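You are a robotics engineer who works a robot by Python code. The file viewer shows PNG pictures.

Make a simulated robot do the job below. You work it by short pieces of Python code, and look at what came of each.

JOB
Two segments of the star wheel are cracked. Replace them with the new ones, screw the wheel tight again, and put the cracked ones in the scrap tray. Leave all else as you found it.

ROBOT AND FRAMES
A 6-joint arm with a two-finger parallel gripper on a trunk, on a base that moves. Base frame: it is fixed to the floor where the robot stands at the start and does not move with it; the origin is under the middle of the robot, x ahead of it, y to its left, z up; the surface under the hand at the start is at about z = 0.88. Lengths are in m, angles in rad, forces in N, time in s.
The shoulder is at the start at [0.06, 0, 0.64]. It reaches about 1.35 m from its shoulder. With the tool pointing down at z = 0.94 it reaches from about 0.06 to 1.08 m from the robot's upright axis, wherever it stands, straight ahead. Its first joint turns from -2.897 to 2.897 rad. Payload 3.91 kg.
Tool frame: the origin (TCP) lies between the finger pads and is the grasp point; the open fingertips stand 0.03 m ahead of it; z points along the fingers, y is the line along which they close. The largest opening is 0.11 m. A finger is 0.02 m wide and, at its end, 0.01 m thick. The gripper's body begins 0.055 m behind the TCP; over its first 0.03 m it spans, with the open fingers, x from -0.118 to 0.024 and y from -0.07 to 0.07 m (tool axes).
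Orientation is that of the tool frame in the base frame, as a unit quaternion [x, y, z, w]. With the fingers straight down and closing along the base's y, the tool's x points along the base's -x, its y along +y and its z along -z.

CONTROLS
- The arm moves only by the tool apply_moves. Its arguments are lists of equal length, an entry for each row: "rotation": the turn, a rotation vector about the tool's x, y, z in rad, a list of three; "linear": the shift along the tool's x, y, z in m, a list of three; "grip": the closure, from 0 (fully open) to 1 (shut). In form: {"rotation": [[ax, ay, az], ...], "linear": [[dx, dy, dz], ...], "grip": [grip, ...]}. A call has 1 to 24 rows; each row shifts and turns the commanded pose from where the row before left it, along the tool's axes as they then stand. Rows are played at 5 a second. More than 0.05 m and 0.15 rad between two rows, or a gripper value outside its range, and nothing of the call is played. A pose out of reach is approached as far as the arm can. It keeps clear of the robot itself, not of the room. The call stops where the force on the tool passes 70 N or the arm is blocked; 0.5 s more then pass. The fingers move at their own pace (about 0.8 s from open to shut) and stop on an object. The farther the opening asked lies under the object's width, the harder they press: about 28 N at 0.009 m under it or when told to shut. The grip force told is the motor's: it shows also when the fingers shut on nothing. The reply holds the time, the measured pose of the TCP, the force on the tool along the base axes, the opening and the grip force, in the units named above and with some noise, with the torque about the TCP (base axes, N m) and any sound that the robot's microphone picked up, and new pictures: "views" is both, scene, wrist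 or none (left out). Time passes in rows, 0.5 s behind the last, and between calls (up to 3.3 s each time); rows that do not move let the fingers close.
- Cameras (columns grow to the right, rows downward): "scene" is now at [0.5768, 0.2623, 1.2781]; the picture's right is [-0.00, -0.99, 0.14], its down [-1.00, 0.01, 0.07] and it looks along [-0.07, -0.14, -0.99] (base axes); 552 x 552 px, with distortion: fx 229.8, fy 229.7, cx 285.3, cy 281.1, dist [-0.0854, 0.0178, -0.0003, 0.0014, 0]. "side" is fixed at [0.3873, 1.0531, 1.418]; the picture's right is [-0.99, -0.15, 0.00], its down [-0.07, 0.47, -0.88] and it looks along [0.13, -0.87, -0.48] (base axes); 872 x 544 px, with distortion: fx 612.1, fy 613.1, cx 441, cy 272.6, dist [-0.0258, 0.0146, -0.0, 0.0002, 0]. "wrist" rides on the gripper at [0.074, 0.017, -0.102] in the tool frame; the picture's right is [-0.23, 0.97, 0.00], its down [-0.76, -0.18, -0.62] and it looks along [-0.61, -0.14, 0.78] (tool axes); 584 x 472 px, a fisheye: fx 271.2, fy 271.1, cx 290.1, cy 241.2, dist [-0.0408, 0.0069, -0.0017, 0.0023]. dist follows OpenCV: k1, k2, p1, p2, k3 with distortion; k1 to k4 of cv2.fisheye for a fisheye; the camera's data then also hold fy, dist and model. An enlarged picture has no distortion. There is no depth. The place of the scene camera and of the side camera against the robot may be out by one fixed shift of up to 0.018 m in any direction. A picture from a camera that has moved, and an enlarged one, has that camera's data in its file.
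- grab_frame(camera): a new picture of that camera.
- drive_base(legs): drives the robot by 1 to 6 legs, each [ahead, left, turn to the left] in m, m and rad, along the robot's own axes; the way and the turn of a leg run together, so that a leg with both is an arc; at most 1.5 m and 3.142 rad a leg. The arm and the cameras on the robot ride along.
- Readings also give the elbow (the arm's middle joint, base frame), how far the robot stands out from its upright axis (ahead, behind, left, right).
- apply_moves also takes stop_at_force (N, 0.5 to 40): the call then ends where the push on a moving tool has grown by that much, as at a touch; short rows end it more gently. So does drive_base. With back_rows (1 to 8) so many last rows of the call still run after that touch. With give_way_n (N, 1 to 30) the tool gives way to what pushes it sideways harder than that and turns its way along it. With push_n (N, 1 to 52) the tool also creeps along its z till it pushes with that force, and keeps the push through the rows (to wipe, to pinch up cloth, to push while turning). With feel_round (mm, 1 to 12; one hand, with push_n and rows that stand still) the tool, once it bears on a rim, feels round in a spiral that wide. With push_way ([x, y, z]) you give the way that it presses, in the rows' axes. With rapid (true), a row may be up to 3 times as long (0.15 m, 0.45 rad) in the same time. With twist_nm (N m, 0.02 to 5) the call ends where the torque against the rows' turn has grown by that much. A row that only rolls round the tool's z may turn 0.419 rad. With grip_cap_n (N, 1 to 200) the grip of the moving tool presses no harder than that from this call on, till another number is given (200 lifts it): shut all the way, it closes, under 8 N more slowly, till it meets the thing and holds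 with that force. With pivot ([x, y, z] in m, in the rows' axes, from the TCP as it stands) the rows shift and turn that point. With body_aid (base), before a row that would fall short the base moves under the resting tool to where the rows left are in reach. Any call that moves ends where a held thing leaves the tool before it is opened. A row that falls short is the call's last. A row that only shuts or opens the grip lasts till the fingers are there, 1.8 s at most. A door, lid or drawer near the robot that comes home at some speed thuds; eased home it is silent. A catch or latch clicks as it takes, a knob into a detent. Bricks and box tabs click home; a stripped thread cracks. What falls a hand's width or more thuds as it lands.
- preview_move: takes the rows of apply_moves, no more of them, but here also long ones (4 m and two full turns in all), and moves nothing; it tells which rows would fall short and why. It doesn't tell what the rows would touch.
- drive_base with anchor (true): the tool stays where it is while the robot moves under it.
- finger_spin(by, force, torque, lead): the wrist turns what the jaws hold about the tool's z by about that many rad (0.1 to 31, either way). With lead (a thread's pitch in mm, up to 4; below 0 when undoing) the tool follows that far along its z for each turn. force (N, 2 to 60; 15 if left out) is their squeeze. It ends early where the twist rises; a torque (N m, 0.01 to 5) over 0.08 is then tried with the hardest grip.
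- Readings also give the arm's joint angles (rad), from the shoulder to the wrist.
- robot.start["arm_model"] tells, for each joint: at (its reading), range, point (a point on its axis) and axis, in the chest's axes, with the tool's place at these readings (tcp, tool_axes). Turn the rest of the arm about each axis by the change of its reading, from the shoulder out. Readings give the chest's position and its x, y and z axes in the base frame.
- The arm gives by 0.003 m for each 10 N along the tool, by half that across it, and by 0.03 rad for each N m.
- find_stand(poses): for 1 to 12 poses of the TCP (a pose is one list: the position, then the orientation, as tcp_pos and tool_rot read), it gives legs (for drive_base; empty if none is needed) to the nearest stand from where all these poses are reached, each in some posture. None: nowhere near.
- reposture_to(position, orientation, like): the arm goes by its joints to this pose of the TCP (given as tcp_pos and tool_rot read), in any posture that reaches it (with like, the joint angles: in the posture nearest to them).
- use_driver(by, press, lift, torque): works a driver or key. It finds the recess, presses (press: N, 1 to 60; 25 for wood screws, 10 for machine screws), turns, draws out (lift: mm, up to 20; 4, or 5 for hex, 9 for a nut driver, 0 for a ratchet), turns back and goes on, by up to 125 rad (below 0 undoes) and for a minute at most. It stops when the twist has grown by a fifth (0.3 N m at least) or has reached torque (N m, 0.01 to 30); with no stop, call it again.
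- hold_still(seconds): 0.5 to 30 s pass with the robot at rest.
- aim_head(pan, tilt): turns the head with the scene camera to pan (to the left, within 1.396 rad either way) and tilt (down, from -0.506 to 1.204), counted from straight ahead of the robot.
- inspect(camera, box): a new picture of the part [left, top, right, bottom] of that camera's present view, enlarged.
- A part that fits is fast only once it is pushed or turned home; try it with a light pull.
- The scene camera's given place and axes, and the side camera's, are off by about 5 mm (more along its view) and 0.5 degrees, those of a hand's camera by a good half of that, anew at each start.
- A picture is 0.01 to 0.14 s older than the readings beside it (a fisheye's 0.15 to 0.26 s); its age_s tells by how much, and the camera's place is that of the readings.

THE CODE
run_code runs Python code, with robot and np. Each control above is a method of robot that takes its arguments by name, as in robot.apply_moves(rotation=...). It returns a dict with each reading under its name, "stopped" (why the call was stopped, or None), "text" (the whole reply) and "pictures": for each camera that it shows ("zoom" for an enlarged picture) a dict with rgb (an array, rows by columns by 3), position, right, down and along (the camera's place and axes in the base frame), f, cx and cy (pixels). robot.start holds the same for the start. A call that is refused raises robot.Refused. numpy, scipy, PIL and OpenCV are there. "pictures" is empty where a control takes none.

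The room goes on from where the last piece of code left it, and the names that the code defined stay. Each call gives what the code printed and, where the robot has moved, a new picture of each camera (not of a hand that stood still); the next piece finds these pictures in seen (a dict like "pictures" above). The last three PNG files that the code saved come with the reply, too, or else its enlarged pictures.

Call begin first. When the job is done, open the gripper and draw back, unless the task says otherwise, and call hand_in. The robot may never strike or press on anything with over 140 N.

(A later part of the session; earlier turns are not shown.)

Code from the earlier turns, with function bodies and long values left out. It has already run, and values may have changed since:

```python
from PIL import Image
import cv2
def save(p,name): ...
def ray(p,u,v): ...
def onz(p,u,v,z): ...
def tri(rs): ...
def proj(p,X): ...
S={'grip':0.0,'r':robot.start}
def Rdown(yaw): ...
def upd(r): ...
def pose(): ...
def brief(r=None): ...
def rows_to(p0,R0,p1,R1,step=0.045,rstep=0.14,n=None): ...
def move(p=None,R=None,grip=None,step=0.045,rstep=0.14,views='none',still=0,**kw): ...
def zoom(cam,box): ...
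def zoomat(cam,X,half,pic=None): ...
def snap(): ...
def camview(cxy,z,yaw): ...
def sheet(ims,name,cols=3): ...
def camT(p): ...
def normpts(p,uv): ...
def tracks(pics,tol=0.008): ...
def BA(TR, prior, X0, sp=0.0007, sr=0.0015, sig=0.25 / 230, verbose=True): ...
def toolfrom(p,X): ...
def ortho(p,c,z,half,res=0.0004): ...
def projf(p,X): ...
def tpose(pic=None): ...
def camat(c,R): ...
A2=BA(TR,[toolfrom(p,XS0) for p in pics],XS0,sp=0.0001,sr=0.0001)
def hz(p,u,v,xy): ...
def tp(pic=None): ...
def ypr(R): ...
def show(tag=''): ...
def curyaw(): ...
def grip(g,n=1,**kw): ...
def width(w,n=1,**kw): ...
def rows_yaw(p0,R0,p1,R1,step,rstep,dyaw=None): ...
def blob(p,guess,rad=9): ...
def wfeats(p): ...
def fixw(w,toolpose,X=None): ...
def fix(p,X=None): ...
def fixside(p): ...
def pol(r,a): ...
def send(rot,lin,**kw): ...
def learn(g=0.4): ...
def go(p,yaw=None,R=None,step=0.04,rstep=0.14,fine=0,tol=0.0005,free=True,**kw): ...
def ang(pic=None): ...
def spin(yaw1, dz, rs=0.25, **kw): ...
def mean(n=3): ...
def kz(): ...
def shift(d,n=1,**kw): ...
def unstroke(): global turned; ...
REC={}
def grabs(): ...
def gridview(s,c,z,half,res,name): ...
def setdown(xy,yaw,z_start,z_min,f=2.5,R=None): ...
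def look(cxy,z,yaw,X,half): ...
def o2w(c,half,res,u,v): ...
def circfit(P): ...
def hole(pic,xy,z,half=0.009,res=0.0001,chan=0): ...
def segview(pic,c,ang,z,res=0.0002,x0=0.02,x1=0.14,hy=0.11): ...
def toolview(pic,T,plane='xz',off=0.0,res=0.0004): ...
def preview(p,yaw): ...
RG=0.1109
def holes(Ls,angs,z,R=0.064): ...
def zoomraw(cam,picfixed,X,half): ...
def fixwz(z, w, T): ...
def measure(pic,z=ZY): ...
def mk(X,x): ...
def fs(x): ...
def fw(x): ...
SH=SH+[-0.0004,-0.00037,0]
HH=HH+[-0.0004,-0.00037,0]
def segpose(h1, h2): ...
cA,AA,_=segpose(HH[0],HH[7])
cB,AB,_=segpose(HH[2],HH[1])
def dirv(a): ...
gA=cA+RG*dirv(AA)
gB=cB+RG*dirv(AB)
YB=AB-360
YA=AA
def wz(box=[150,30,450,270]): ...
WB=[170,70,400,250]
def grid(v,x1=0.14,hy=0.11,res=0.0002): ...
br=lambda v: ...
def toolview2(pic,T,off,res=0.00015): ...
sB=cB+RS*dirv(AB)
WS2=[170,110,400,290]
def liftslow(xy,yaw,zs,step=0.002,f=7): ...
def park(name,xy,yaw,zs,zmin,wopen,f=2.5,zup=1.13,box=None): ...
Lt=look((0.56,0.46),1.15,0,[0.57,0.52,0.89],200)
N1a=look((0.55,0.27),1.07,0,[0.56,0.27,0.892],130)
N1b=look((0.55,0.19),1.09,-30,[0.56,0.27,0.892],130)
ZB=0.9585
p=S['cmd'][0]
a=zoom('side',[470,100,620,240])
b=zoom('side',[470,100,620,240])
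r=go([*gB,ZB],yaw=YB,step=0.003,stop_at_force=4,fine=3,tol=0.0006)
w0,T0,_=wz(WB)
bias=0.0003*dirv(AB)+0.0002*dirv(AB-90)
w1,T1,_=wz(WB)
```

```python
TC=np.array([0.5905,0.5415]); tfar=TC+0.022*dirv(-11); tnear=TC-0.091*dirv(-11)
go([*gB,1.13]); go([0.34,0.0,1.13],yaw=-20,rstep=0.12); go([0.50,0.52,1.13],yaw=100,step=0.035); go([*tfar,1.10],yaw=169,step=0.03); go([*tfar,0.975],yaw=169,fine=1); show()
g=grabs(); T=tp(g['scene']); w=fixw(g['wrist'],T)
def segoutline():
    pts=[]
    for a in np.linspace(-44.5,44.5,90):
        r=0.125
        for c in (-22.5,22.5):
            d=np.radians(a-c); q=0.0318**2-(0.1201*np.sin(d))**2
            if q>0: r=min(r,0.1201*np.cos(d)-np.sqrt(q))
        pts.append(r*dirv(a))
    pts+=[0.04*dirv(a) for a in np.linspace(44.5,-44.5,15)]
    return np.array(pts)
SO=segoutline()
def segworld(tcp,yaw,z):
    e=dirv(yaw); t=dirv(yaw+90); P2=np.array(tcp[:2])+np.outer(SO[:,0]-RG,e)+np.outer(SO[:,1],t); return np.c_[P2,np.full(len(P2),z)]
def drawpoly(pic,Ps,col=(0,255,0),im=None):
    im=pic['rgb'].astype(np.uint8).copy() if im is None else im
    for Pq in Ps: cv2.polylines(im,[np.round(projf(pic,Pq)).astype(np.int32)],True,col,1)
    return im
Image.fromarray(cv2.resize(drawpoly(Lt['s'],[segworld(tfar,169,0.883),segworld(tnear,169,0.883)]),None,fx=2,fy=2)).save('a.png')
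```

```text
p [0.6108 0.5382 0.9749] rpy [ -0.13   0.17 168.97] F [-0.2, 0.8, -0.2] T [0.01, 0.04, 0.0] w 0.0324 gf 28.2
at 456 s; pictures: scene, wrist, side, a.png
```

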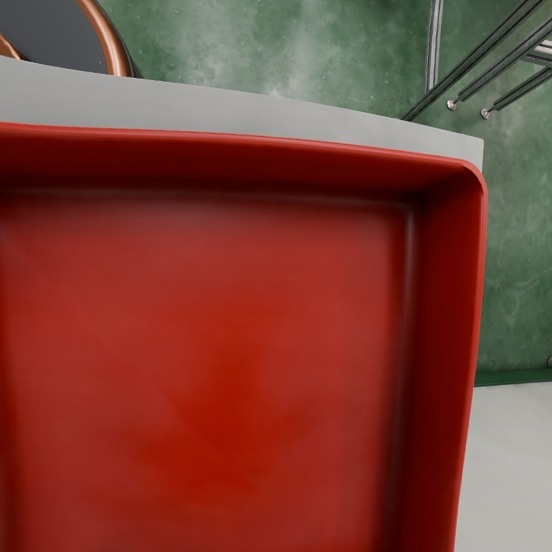

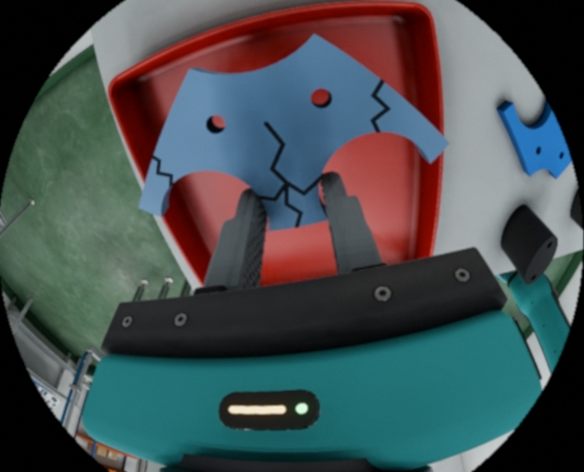

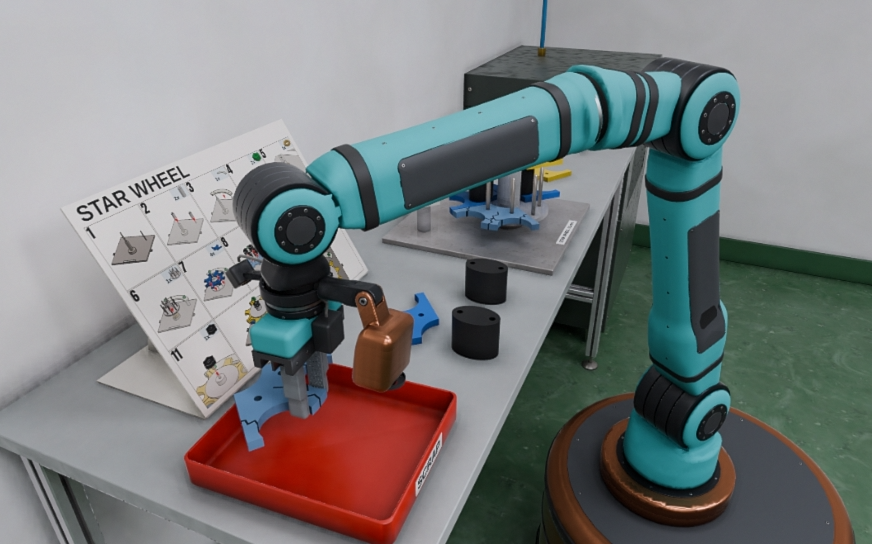

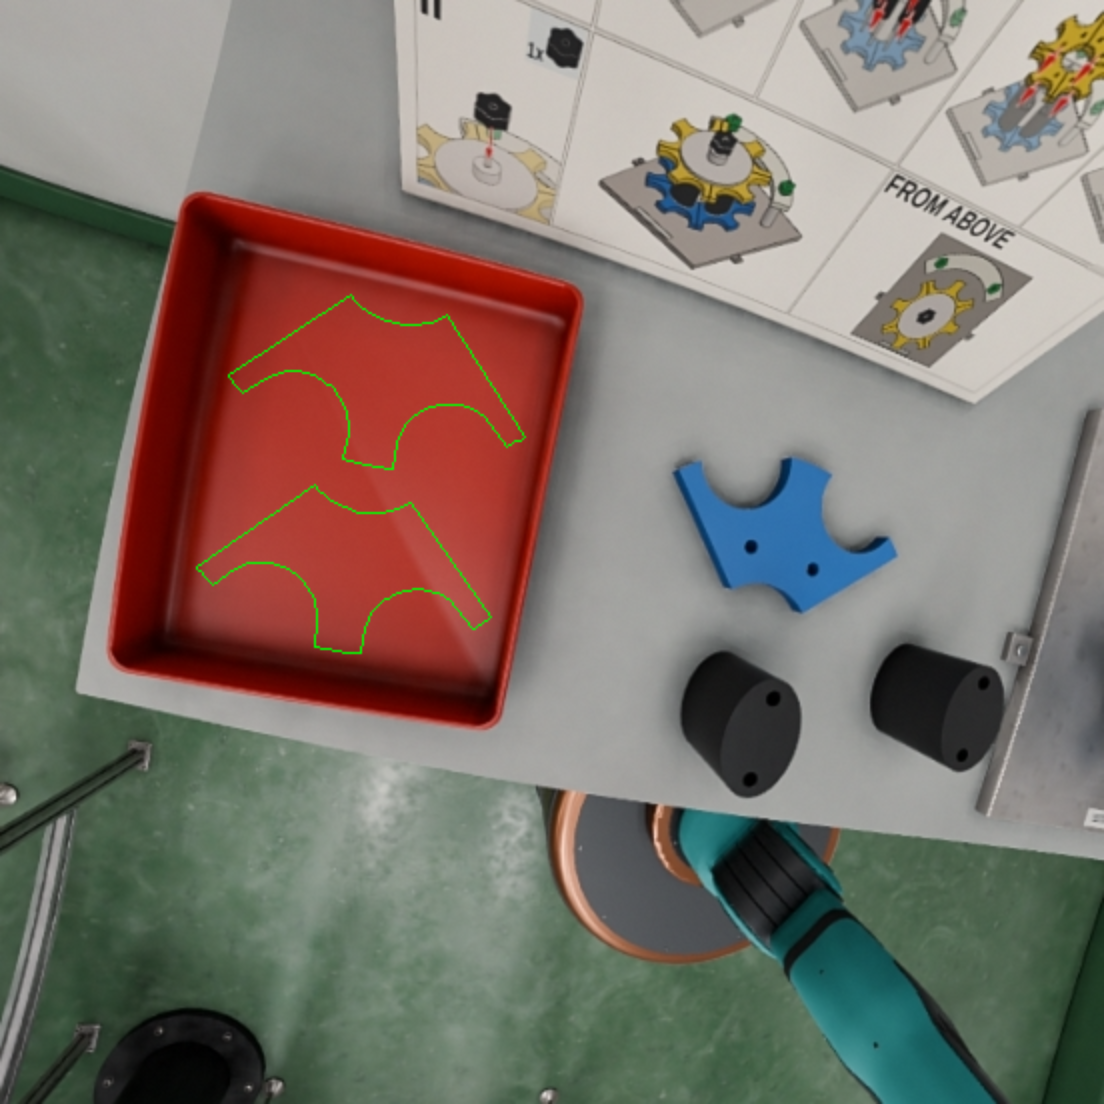

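```python
tfar=tfar+0.002*dirv(79); tnear=tnear+0.002*dirv(79)
r=go([*tfar,0.928],yaw=169,step=0.005,stop_at_force=3); show(); assert not r['stopped']
r=go([*tfar,0.903],yaw=169,step=0.0015,stop_at_force=2.5,free=False); show(); assert r['stopped'] and tp()[0][2]<0.918
ZT=tp()[0][2]
width(0.038,1); width(0.055,1)
p=S['cmd'][0]; go([p[0],p[1],0.97],step=0.012); go([p[0],p[1],1.13])
a=zoom('side',[170,330,470,544])
go([0.50,0.40,1.13],yaw=YA); go([*gA,1.13],yaw=YA); go([*gA,1.03],yaw=YA,fine=2)
r=go([*gA,0.975],yaw=YA,step=0.005,stop_at_force=4,fine=1); show(); assert not r['stopped']
r=go([*gA,ZB],yaw=YA,step=0.003,stop_at_force=4,fine=3,tol=0.0006); show(); assert not r['stopped']
width(0.037,1); grip(1.0,2); show()
w0,T0,_=wz(WB); REC['bA0']=(w0,T0)
bias=0.0003*dirv(AA)+0.0002*dirv(AA+90)
ok=liftslow(gA+bias,YA,[0.965,0.985,1.012,1.03,1.06],f=5)
w1,T1,_=wz(WB); REC['bA1']=(w1,T1)
sheet([w0['rgb'],w1['rgb']],'a.png',2); save(a,'b.png')
```

```text
p [0.6133 0.5385 0.928 ] rpy [ -0.08  -0.31 168.98] F [0.6, -0.1, -0.3] T [0.01, 0.03, 0.0] w 0.0324 gf 28.0  
 p [0.6126 0.5392 0.9145] rpy [  0.03  -0.01 168.98] F [-0.7, -0.1, -1.2] T [0.01, 0.01, 0.0] w 0.0324 gf 28.6 stopped in row 11: the force on the tool changed by as much as was asked; the commanded pose now lies on the row's line, as far along as the tool got 
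 p [ 0.4457 -0.0148  0.9744] rpy [-0.09 -0.14 75.76] F [-0.2, -0.2, -0.1] T [-0.02, -0.01, -0.03] w 0.0552 gf 0.0  
 p [ 0.445  -0.0152  0.9588] rpy [-0.09  0.21 76.08] F [-0.2, 0.9, 0.4] T [-0.03, 0.01, 0.0] w 0.0552 gf 0.0  
 p [ 0.4447 -0.0159  0.9582] rpy [-0.03 -0.3  76.09] F [0.1, 1.1, 0.5] T [-0.03, 0.01, 0.0] w 0.0324 gf 27.9  
 p [ 0.446  -0.0166  0.9645] rpy [ 0.06 -0.4  75.98] F [-1.2, -0.2, -1.4] T [0.08, 0.03, -0.08] w 0.0324 gf 27.6  
 p [ 0.4459 -0.0161  0.9858] rpy [ 0.   -0.35 76.09] F [0.5, 0.2, -1.0] T [0.01, 0.0, -0.03] w 0.0324 gf 27.1  
 p [ 0.4462 -0.0158  1.0113] rpy [-0.   -0.33 76.09] F [-0.2, -0.9, -0.2] T [0.04, -0.05, 0.02] w 0.0324 gf 27.7  
 p [ 0.446  -0.0161  1.0293] rpy [-0.   -0.34 76.09] F [1.2, -0.2, -0.8] T [0.03, -0.02, -0.01] w 0.0324 gf 28.1  
 p [ 0.4454 -0.0162  1.0596] rpy [ 0.   -0.35 76.09] F [0.3, 0.6, -1.0] T [0.04, -0.02, 0.02] w 0.0324 gf 28.1
at 494 s; pictures: scene, wrist, side, a.png, b.png
```

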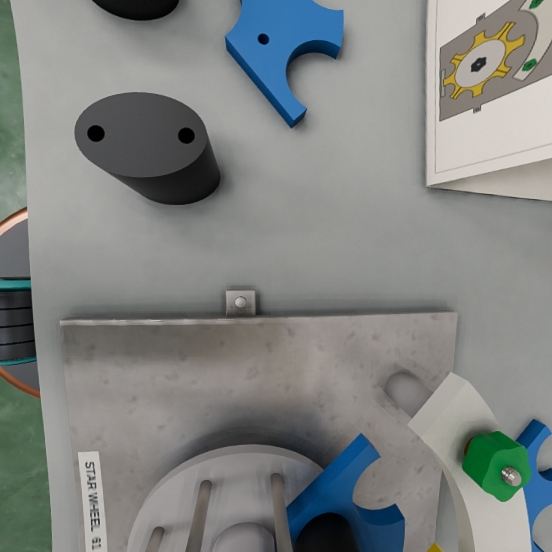

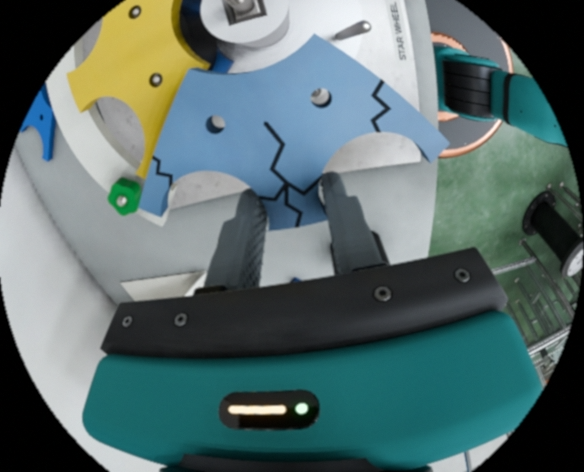

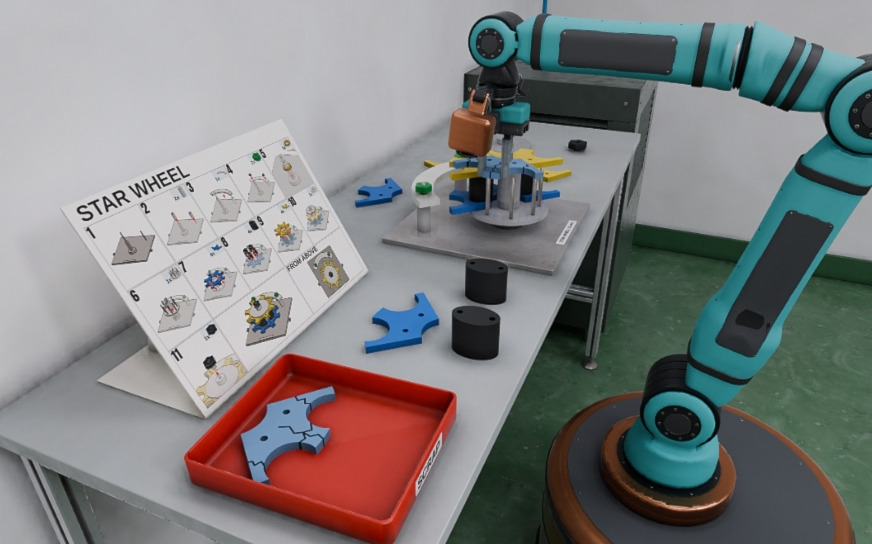

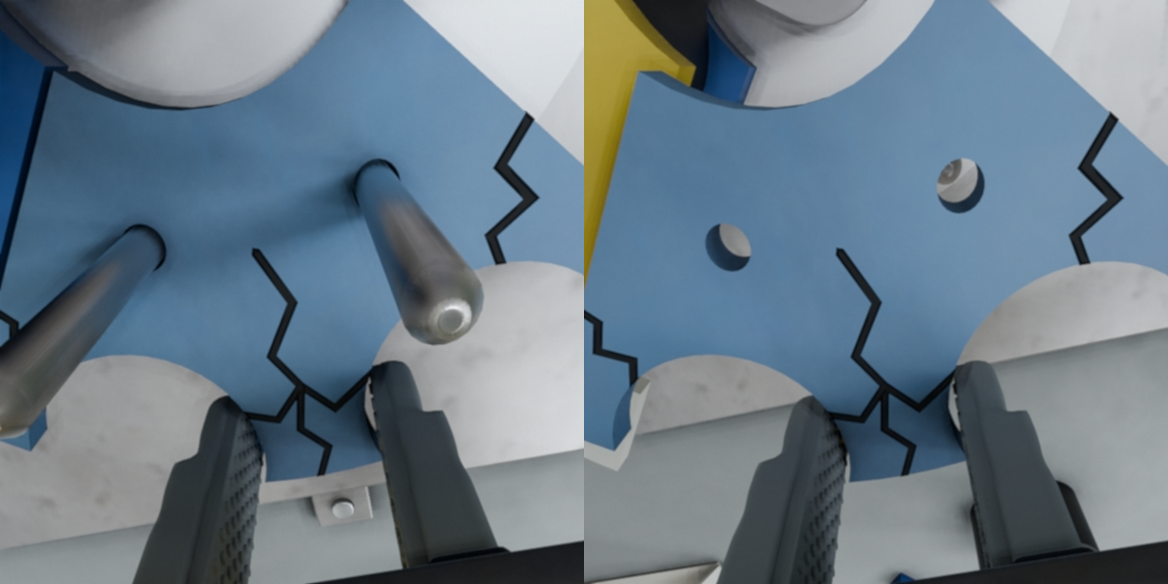

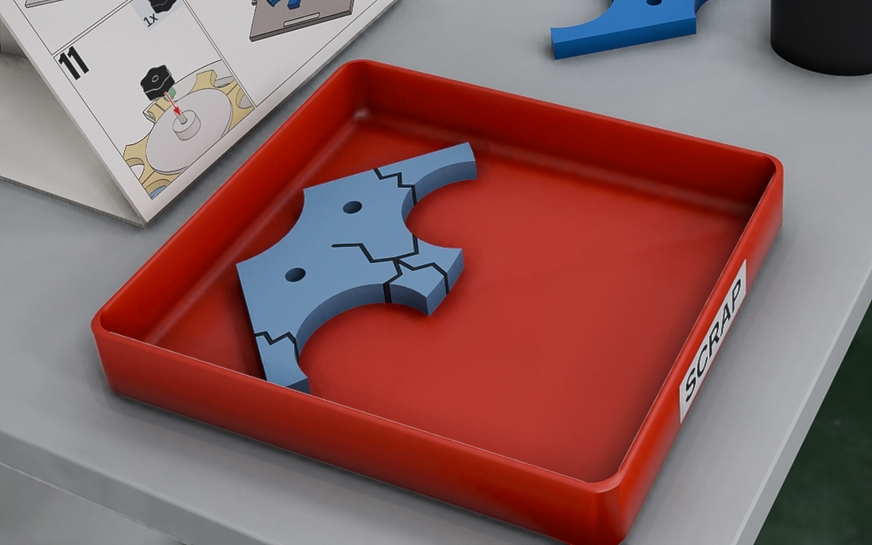

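```python
go([*gA,1.13]); go([*tnear,1.12],yaw=169,step=0.035); go([*tnear,0.965],yaw=169,fine=1)
r=go([*tnear,0.926],yaw=169,step=0.005,stop_at_force=3); show(); assert not r['stopped']
r=go([*tnear,0.903],yaw=169,step=0.0015,stop_at_force=2.5,free=False); show(); assert r['stopped'] and tp()[0][2]<0.918
width(0.038,1); width(0.055,1)
p=S['cmd'][0]; go([p[0],p[1],0.97],step=0.012); go([p[0],p[1],1.12])
go([0.48,0.30,1.12],yaw=-17)
save(zoom('side',[170,330,470,544]),'b.png')
def holes2(Ls,guesses,z,chan=2):
    out=[]
    for gss in guesses:
        rs=[]
        for L in Ls:
            c,r=hole(L['z'],gss,z,half=0.010,chan=chan); c,r=hole(L['z'],c,z,half=0.008,chan=chan); o=L['z']['position']; w=np.array([*c,z])-o; rs.append((o,w/np.linalg.norm(w)))
        x,e=tri(rs); out.append(x); print(x,np.round(np.array(e)*1000,2),'r',round(r*1000,2))
    return np.array(out)
h=holes2((N1a,N1b),[onz(N1a['z'],207,309,0.892)[:2],onz(N1a['z'],321,346,0.892)[:2]],0.892)
c1,a1,d=segpose(h[0],h[1]); g1=c1+RG*dirv(a1); print(c1,a1,d,g1)
# board plane from the bundle points
BP=A2[3]+SH; m=(BP[:,2]>0.9)&(BP[:,2]<1.2)&(BP[:,1]>0.1)&(BP[:,0]>0.66)&(BP[:,0]<1.0); Q=BP[m]
for it in range(4):
    c=Q.mean(0); n=np.linalg.svd(Q-c)[2][2]; e=(Q-c)@n; Q=Q[np.abs(e)<max(0.001,2*np.std(e))]
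n=n*np.sign(n[2]); print(len(Q),c,n,np.std(e)); BOARD=(c,n)
def hand_pts():
    P_=[]
    for x in (-0.122,-0.075):
        for y in (-0.055,0.04):
            for z in (-0.050,-0.125): P_.append((x,y,z))
    for x in (0.06,0.10):
        for y in (0,0.04):
            for z in (-0.094,-0.14): P_.append((x,y,z))
    return np.array(P_)
print('board clearance',(((Rdown(np.radians(a1)).apply(hand_pts())+[*g1,0.911])-c)@n).min())
```

```text
p [0.5022 0.5606 0.9258] rpy [ -0.07  -0.08 169.19] F [-0.4, 0.3, -0.3] T [0.01, 0.02, -0.01] w 0.0324 gf 27.9  
 p [0.5012 0.5603 0.9141] rpy [ -0.05  -0.1  169.19] F [-0.4, -0.4, -0.4] T [0.02, 0.04, -0.02] w 0.0324 gf 27.7 stopped in row 11: the force on the tool changed by as much as was asked; the commanded pose now lies on the row's line, as far along as the tool got 
[0.5487 0.3011 0.8914] [0.01 0.01] r 4.48
[0.5332 0.2547 0.8913] [0.01 0.01] r 4.48
[0.4849 0.2967] -18.51952533100659 0.04890188073859336 [0.59   0.2615]
12 [0.7076 0.1686 0.9497] [-0.8428  0.2054  0.4975] 0.0009394825618265703
board clearance 0.015429664061137457
at 517 s; pictures: scene, wrist, side, b.png
```

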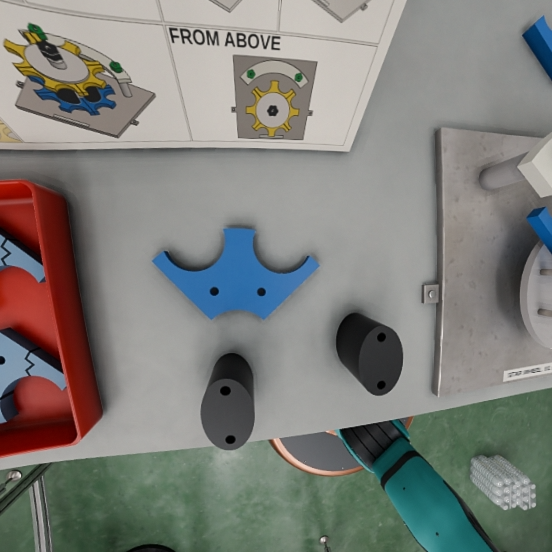

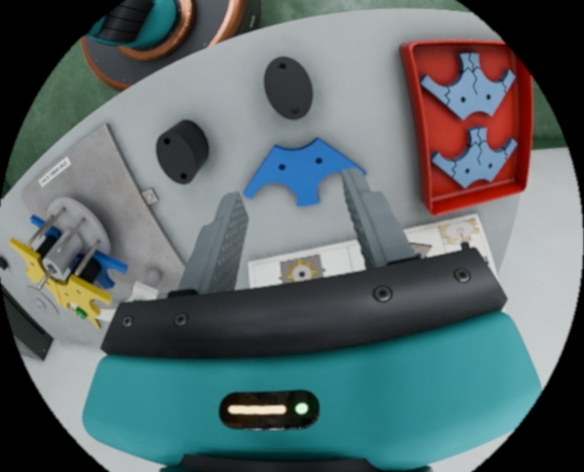

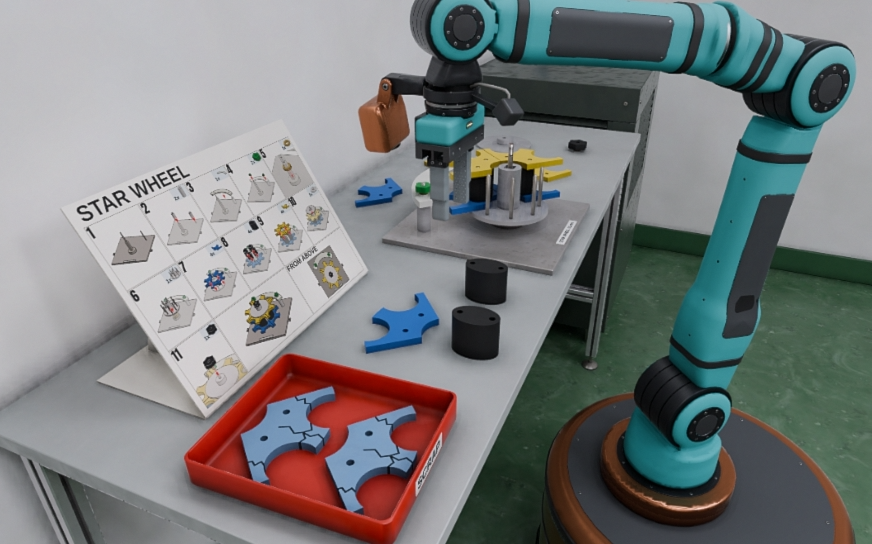

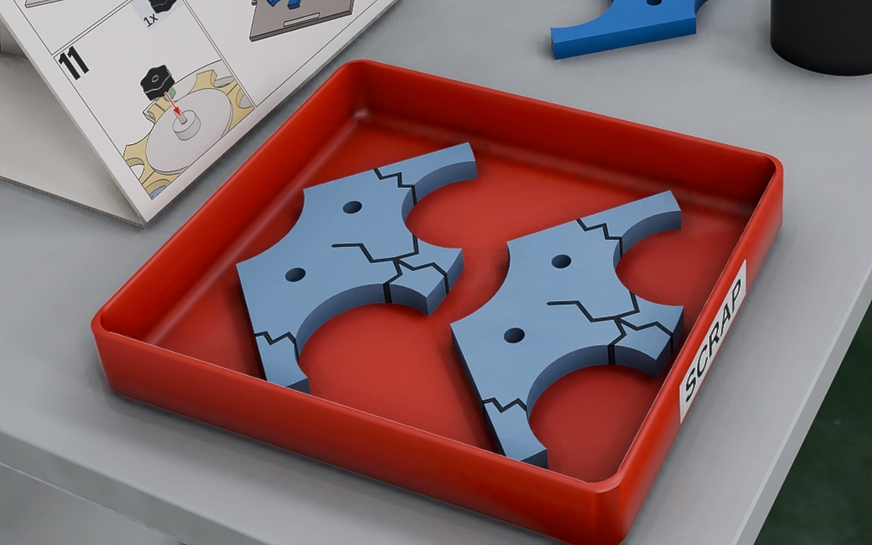

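```python
ZN=0.9112
go([*g1,1.08],yaw=a1); go([*g1,0.96],yaw=a1,step=0.015,stop_at_force=3,fine=1); show()
r=go([*g1,0.925],yaw=a1,step=0.004,stop_at_force=3,fine=1); show()
save(zoom('side',[260,200,460,360]),'a.png')
```

```text
p [0.5904 0.2632 0.9596] rpy [ -0.03  -0.15 -18.48] F [0.5, -0.4, 0.2] T [-0.03, 0.0, -0.04] w 0.0555 gf 0.0  
 p [0.5901 0.2605 0.9246] rpy [ -0.03  -0.15 -18.48] F [0.3, 0.3, 0.5] T [-0.01, -0.03, 0.0] w 0.0555 gf 0.0
at 527 s; pictures: scene, wrist, side, a.png
```

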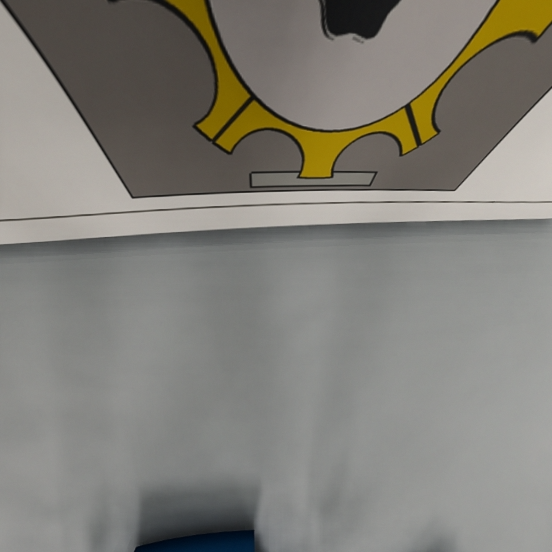

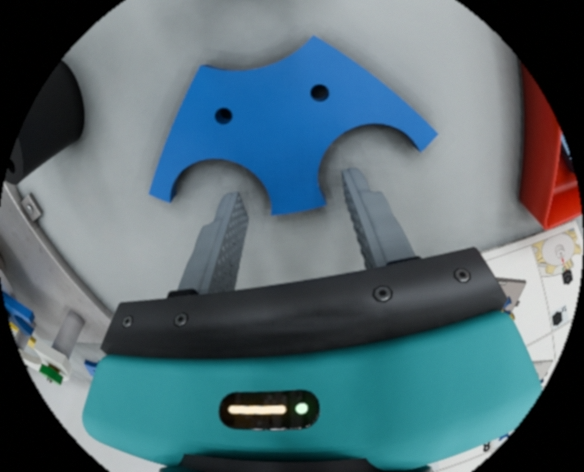

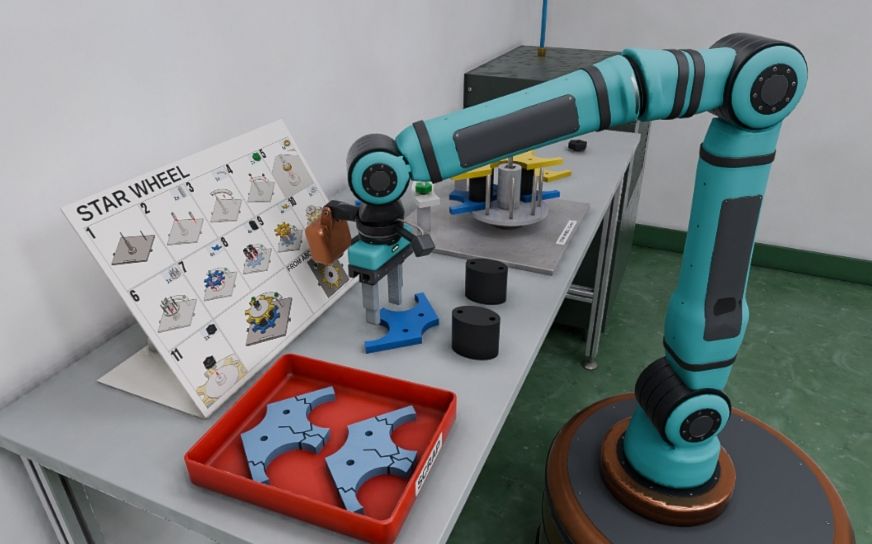

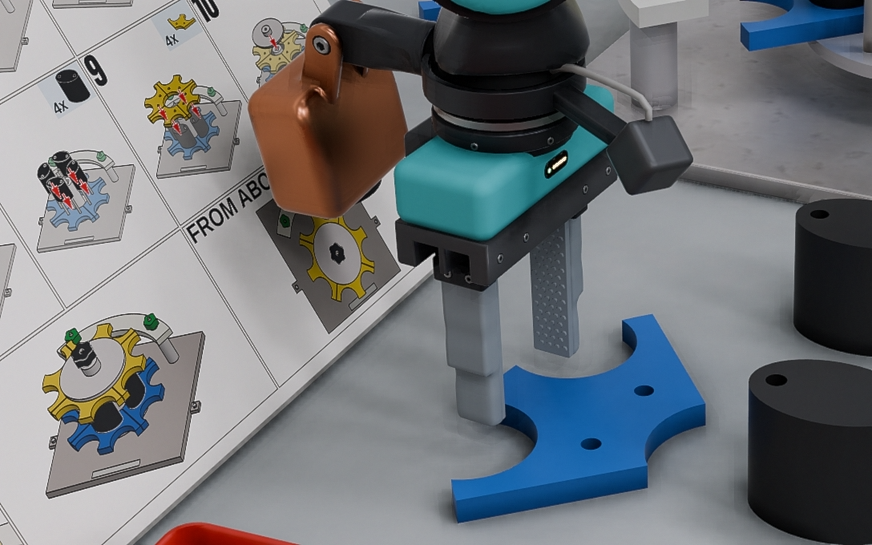

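```python
def intool(pic,T):
    p,R=T; q=dict(pic)
    # express the picture in a frame like Rdown(0) placed at the TCP, so that ortho()/hole() work in tool coordinates
    Q=Rdown(0)*R.inv()
    q['position']=Q.apply(np.array(pic['position'])-p)
    for k in ('right','down','along'): q[k]=Q.apply(pic[k])
    return q
def inhand(w,T,dz,chan,rad=RG):
    q=intool(w,T); hs=[]
    for s in (1,-1):
        g0=np.array([0.05917-rad,s*0.0245]); c,r=hole(q,g0,-dz,half=0.008,chan=chan); c,r=hole(q,c,-dz,half=0.007,chan=chan); hs.append((c,r))
    m=(hs[0][0]+hs[1][0])/2; t=hs[0][0]-hs[1][0]
    a=np.degrees(np.arctan2(-t[0],t[1]))
    print('in hand: mid mm',np.round(m*1000,2),'angle',round(a,2),'gap',round(np.linalg.norm(t)*1000,2),'r',np.round([h[1]*1000 for h in hs],2))
    return m,a
for k in ('yA_down','yB_down'): inhand(*REC[k],REC[k][1][0][2]-0.8914,0)
r=go([*g1,ZN],yaw=a1,step=0.002,stop_at_force=3,fine=3,tol=0.0006); show(); assert not r['stopped']
width(0.037,1); grip(1.0,2); show()
w0,T0,_=wz(WB); dz1=T0[0][2]-0.8914; IH=inhand(w0,T0,dz1,2)
go([*g1,0.925],yaw=a1,step=0.003,free=False); show()
w1,T1,_=wz(WB); inhand(w1,T1,dz1,2)
go([*g1,1.13],yaw=a1,step=0.025)
def pintips(Ls,idx,z=1.0095):
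    out={}
    for k in idx:
        rs=[]
        for L in Ls:
            o=ortho(L['z'],HH[k],z,0.005,0.00005).astype(float).mean(2); 
            PT.append(ortho(L['z'],HH[k],z,0.005,0.00005))
    return out
P1=look(pol(0.03,AA),1.14,0,[*pol(0.03,120),1.01],130); P2=look(pol(0.08,AB),1.14,-30,[*pol(0.03,120),1.01],130)
PT=[]; pintips((P1,P2),(7,0,1,2))
PT=[cv2.drawMarker(p.copy(),(100,100),(255,0,0),0,14,1) for p in PT]
sheet(PT,'a.png',4); sheet([w0['rgb'],w1['rgb']],'b.png',2)
```

```text
in hand: mid mm [-52.23   0.01] angle 0.3 gap 48.75 r [4.3  4.39]
in hand: mid mm [-52.68   0.22] angle 0.05 gap 48.86 r [4.35 4.43]
 p [0.5891 0.2616 0.9112] rpy [  0.33  -0.02 -18.48] F [0.4, -0.7, -0.1] T [0.0, -0.01, 0.01] w 0.0555 gf 0.0  
 p [0.5899 0.2619 0.9117] rpy [  0.24   0.01 -18.48] F [0.8, 0.2, 0.0] T [-0.01, 0.0, 0.01] w 0.0324 gf 28.1  
in hand: mid mm [-52.06   0.22] angle -0.04 gap 48.7 r [4.34 4.18]
 p [0.5907 0.2615 0.9251] rpy [  0.26  -0.   -18.49] F [-0.3, -0.5, -1.1] T [0.01, -0.05, -0.01] w 0.0324 gf 28.0  
in hand: mid mm [-52.21   0.19] angle 0.06 gap 48.64 r [4.23 4.11]
at 542 s; pictures: scene, wrist, side, a.png, b.png
```

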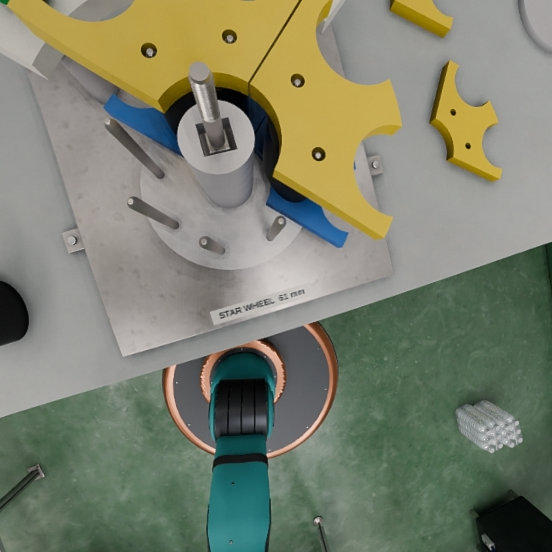

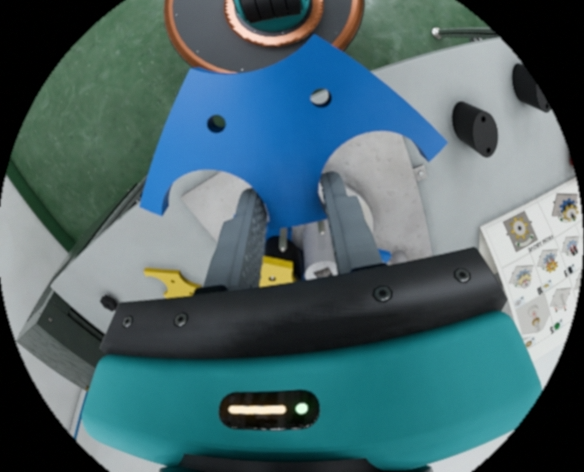

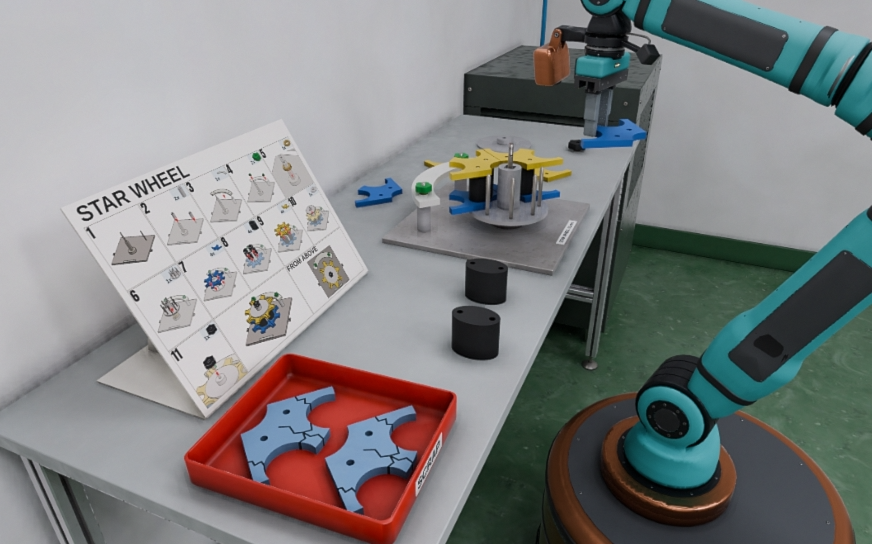

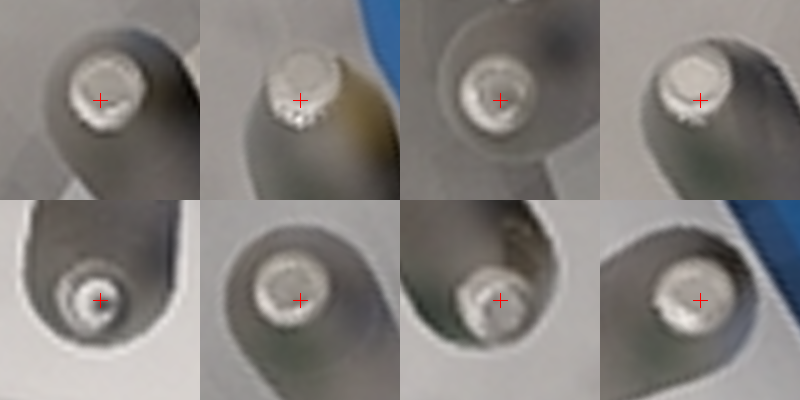

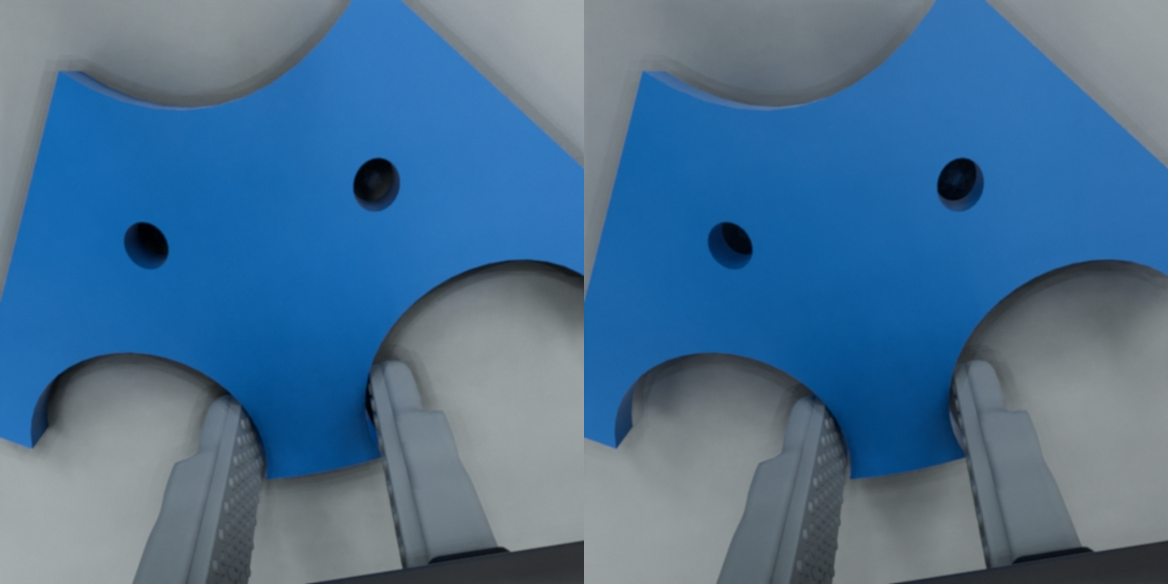

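```python
def target(IH,ang,c):
    m,a=IH; yaw=ang-a
    mid=c+0.05917*dirv(ang); e=dirv(yaw); t=dirv(yaw+90)
    return mid-m[0]*e-m[1]*t,yaw
def align(IH,ang,c,dzh=0.03):
    # where the two holes are now, against the pins (radial, tangential in mm)
    p,R=tp(); m,a=IH; Q=R*Rdown(0).inv(); out=[]
    for s in (1,-1):
        hl=np.array([*(m+s*0.0245*dirv(90+a)),-dzh]); hw=(p+Q.apply(hl))[:2]
        d=hw-(c+0.06405*dirv(ang+s*22.5)); out.append([d@dirv(ang),d@dirv(ang+90)])
    return np.array(out)*1000
IH=(np.array([-0.0519,0.0001]),0.0)
xy,yaw=target(IH,AA,cA); xy=xy+0.0002*dirv(AA)+0.0002*dirv(AA+90)
go([*xy,1.13],yaw=yaw); go([*xy,1.06],yaw=yaw,step=0.02,fine=2); go([*xy,1.048],yaw=yaw,step=0.004,fine=4,tol=0.0005); show(); print(align(IH,AA,cA))
w,T,_=wz(WB); save(w,'a.png'); save(zoom('side',[440,140,560,220]),'b.png')
```

```text
p [ 0.4453 -0.0156  1.0482] rpy [ 0.    0.07 75.91] F [-0.1, -0.5, 0.6] T [0.01, -0.02, 0.01] w 0.0324 gf 27.9  
[[-0.1089  0.5342]
 [-0.2706  0.5562]]
at 550 s; pictures: scene, wrist, side, a.png, b.png
```

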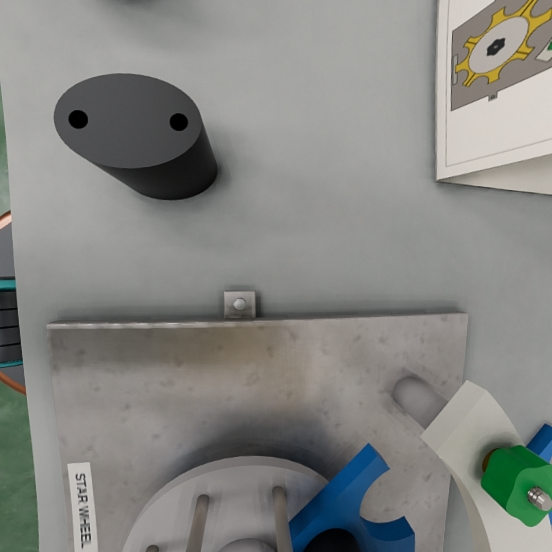

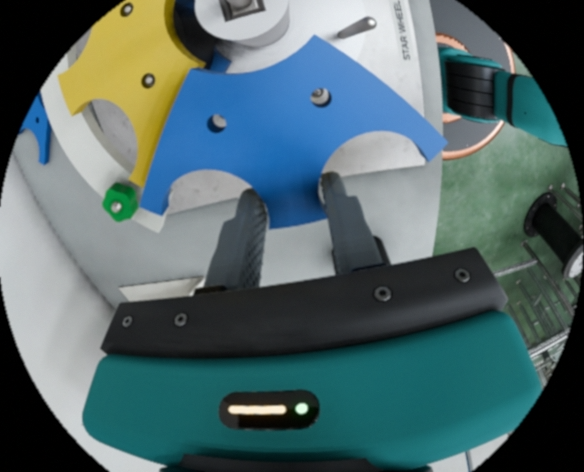

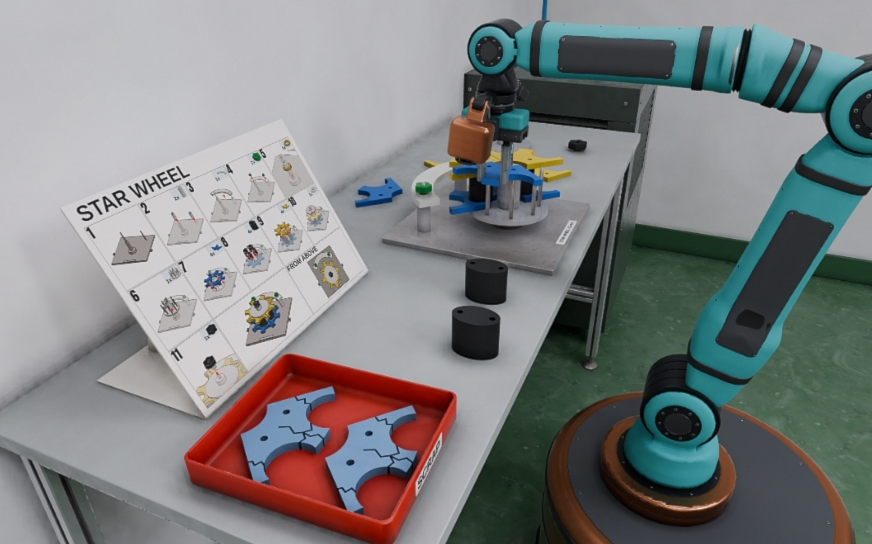

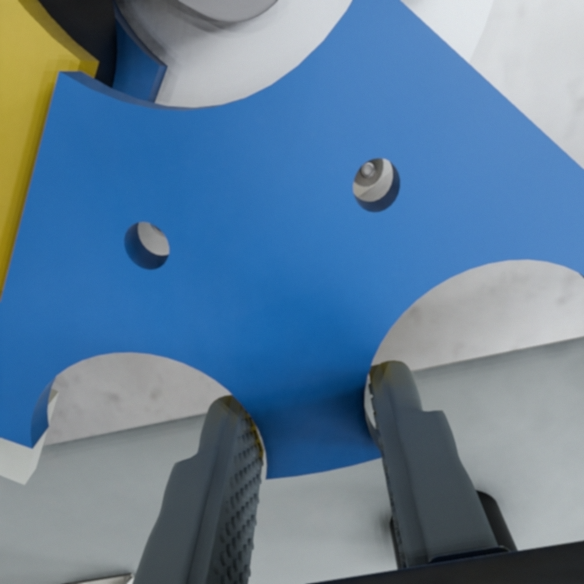

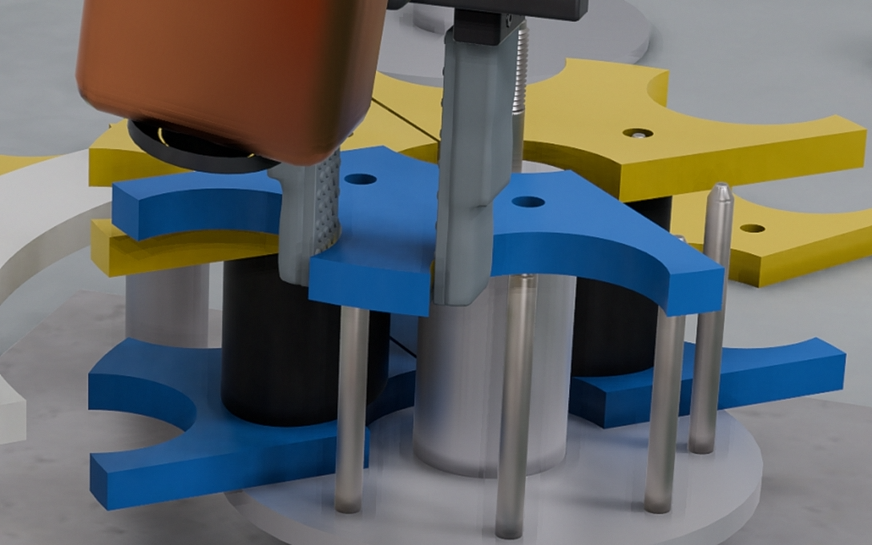

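```python
def downslow(xy,yaw,zs,step=0.002,f=4,IHc=None):
    for z in zs:
        r=go([*xy,z],yaw=yaw,step=step,stop_at_force=f,free=False); show()
        if IHc is not None: print('     off',np.round(align(*IHc),2).tolist())
        if r['stopped']: return False
    return True
ok=downslow(xy,yaw,[1.038,1.026],step=0.001,f=3.5,IHc=(IH,AA,cA))
if ok: ok=downslow(xy,yaw,[1.0,0.975,0.964],step=0.002,f=4,IHc=(IH,AA,cA))
if ok: ok=downslow(xy,yaw,[0.953],step=0.001,f=3.5,IHc=(IH,AA,cA))
w,T,_=wz(WB); save(w,'a.png'); save(zoom('side',[440,150,580,245]),'b.png')
```

```text
p [ 0.445  -0.0149  1.0392] rpy [ 0.02  0.13 76.42] F [0.5, -0.5, 0.0] T [-0.02, 0.01, 0.0] w 0.0324 gf 28.2  
     off [[0.28, 0.52], [0.56, 0.54]]
 p [ 0.445  -0.0154  1.0267] rpy [ 0.07  0.06 76.39] F [0.3, -0.4, 0.1] T [0.01, -0.02, 0.03] w 0.0324 gf 27.7  
     off [[-0.13, 0.5], [0.13, 0.52]]
 p [ 0.4452 -0.0154  1.0007] rpy [ 0.04  0.05 76.4 ] F [-0.3, -0.4, -0.6] T [0.02, 0.02, -0.04] w 0.0324 gf 28.0  
     off [[-0.07, 0.27], [0.18, 0.29]]
 p [ 0.4445 -0.0156  0.9764] rpy [ 0.07  0.04 76.42] F [0.6, -0.5, -0.7] T [0.05, 0.0, 0.03] w 0.0324 gf 28.1  
     off [[-0.44, 0.87], [-0.17, 0.89]]
 p [ 0.4446 -0.0151  0.965 ] rpy [ 0.05  0.06 76.39] F [0.2, 0.2, -1.6] T [-0.03, -0.03, -0.02] w 0.0324 gf 28.1  
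     off [[0.07, 0.94], [0.32, 0.97]]
 p [ 0.4452 -0.0151  0.9596] rpy [ 0.1   0.12 76.42] F [-0.3, -0.2, 0.7] T [-0.03, 0.02, 0.02] w 0.0324 gf 27.9 stopped in row 9: the force on the tool changed by as much as was asked; the commanded pose now lies on the row's line, as far along as the tool got 
     off [[0.14, 0.33], [0.42, 0.36]]
at 565 s; pictures: scene, wrist, side, a.png, b.png
```

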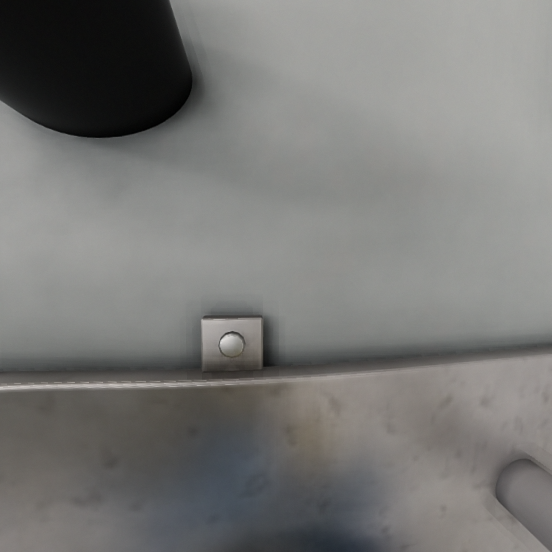

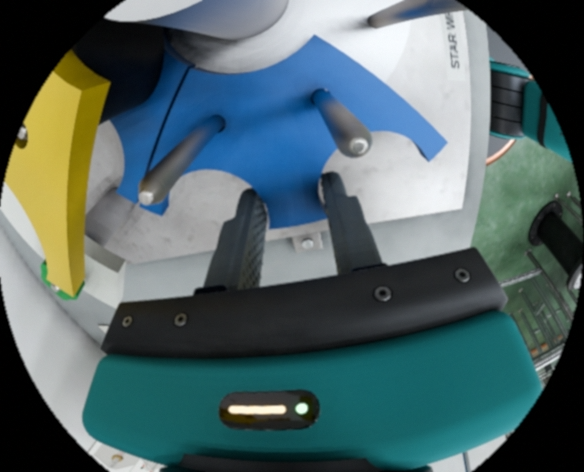

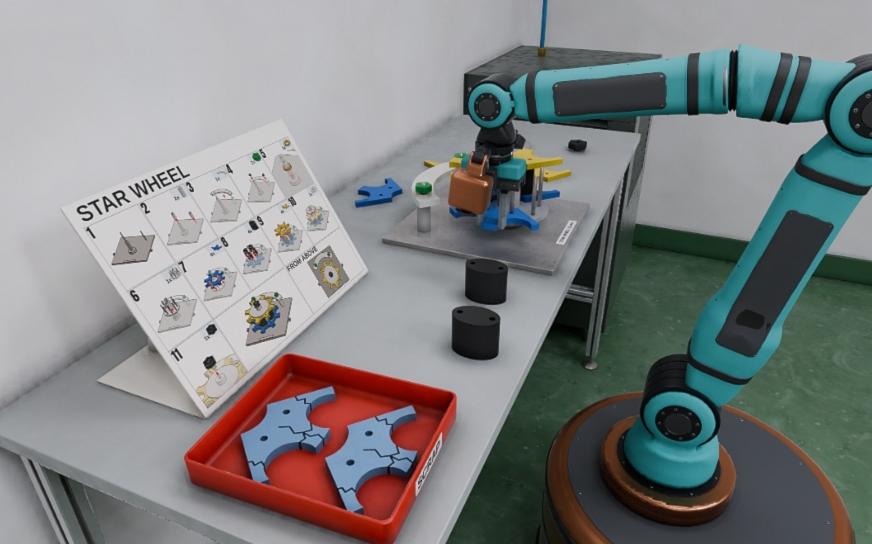

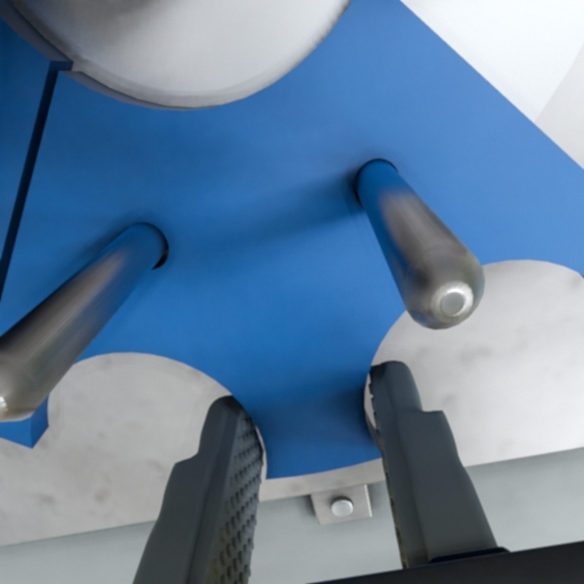

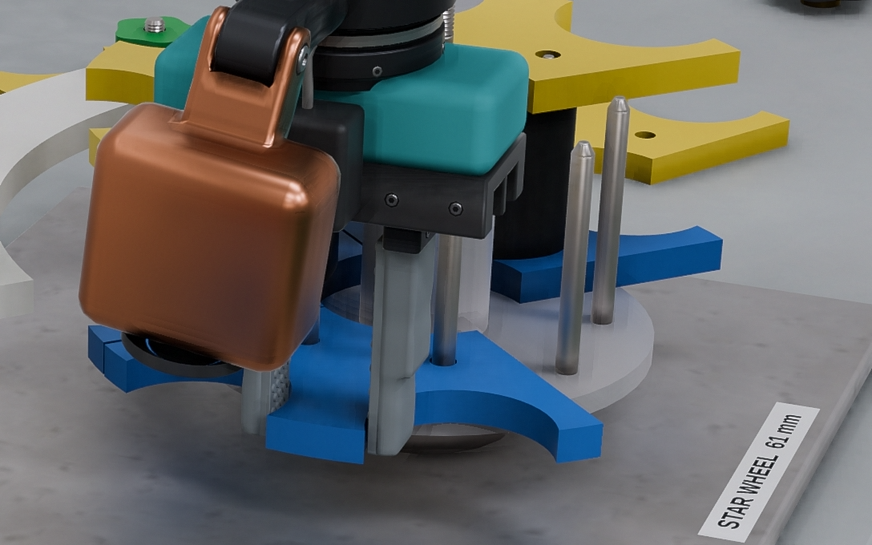

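```python
width(0.038,1); width(0.055,1); show()
p=S['cmd'][0]; go([p[0],p[1],1.0],step=0.006,stop_at_force=5); go([p[0],p[1],1.13])
save(zoom('side',[440,140,580,245]),'b.png')
go([0.55,-0.20,1.13],yaw=0)
N2a=look((0.70,-0.26),1.09,-14,[0.73,-0.265,0.892],140)
N2b=look((0.66,-0.34),1.10,-30,[0.73,-0.265,0.892],140)
gridview(N2a['s'],(0.72,-0.27),0.8794,0.2,0.0004,'a.png')
sheet([N2a['z']['rgb'],N2b['z']['rgb']],'c.png',2)
```

```text
p [ 0.4452 -0.0149  0.9597] rpy [ 0.22  0.14 76.42] F [0.1, 0.6, -0.1] T [-0.02, 0.01, -0.03] w 0.0552 gf 0.1
at 574 s; pictures: scene, wrist, side, b.png, a.png, c.png
```

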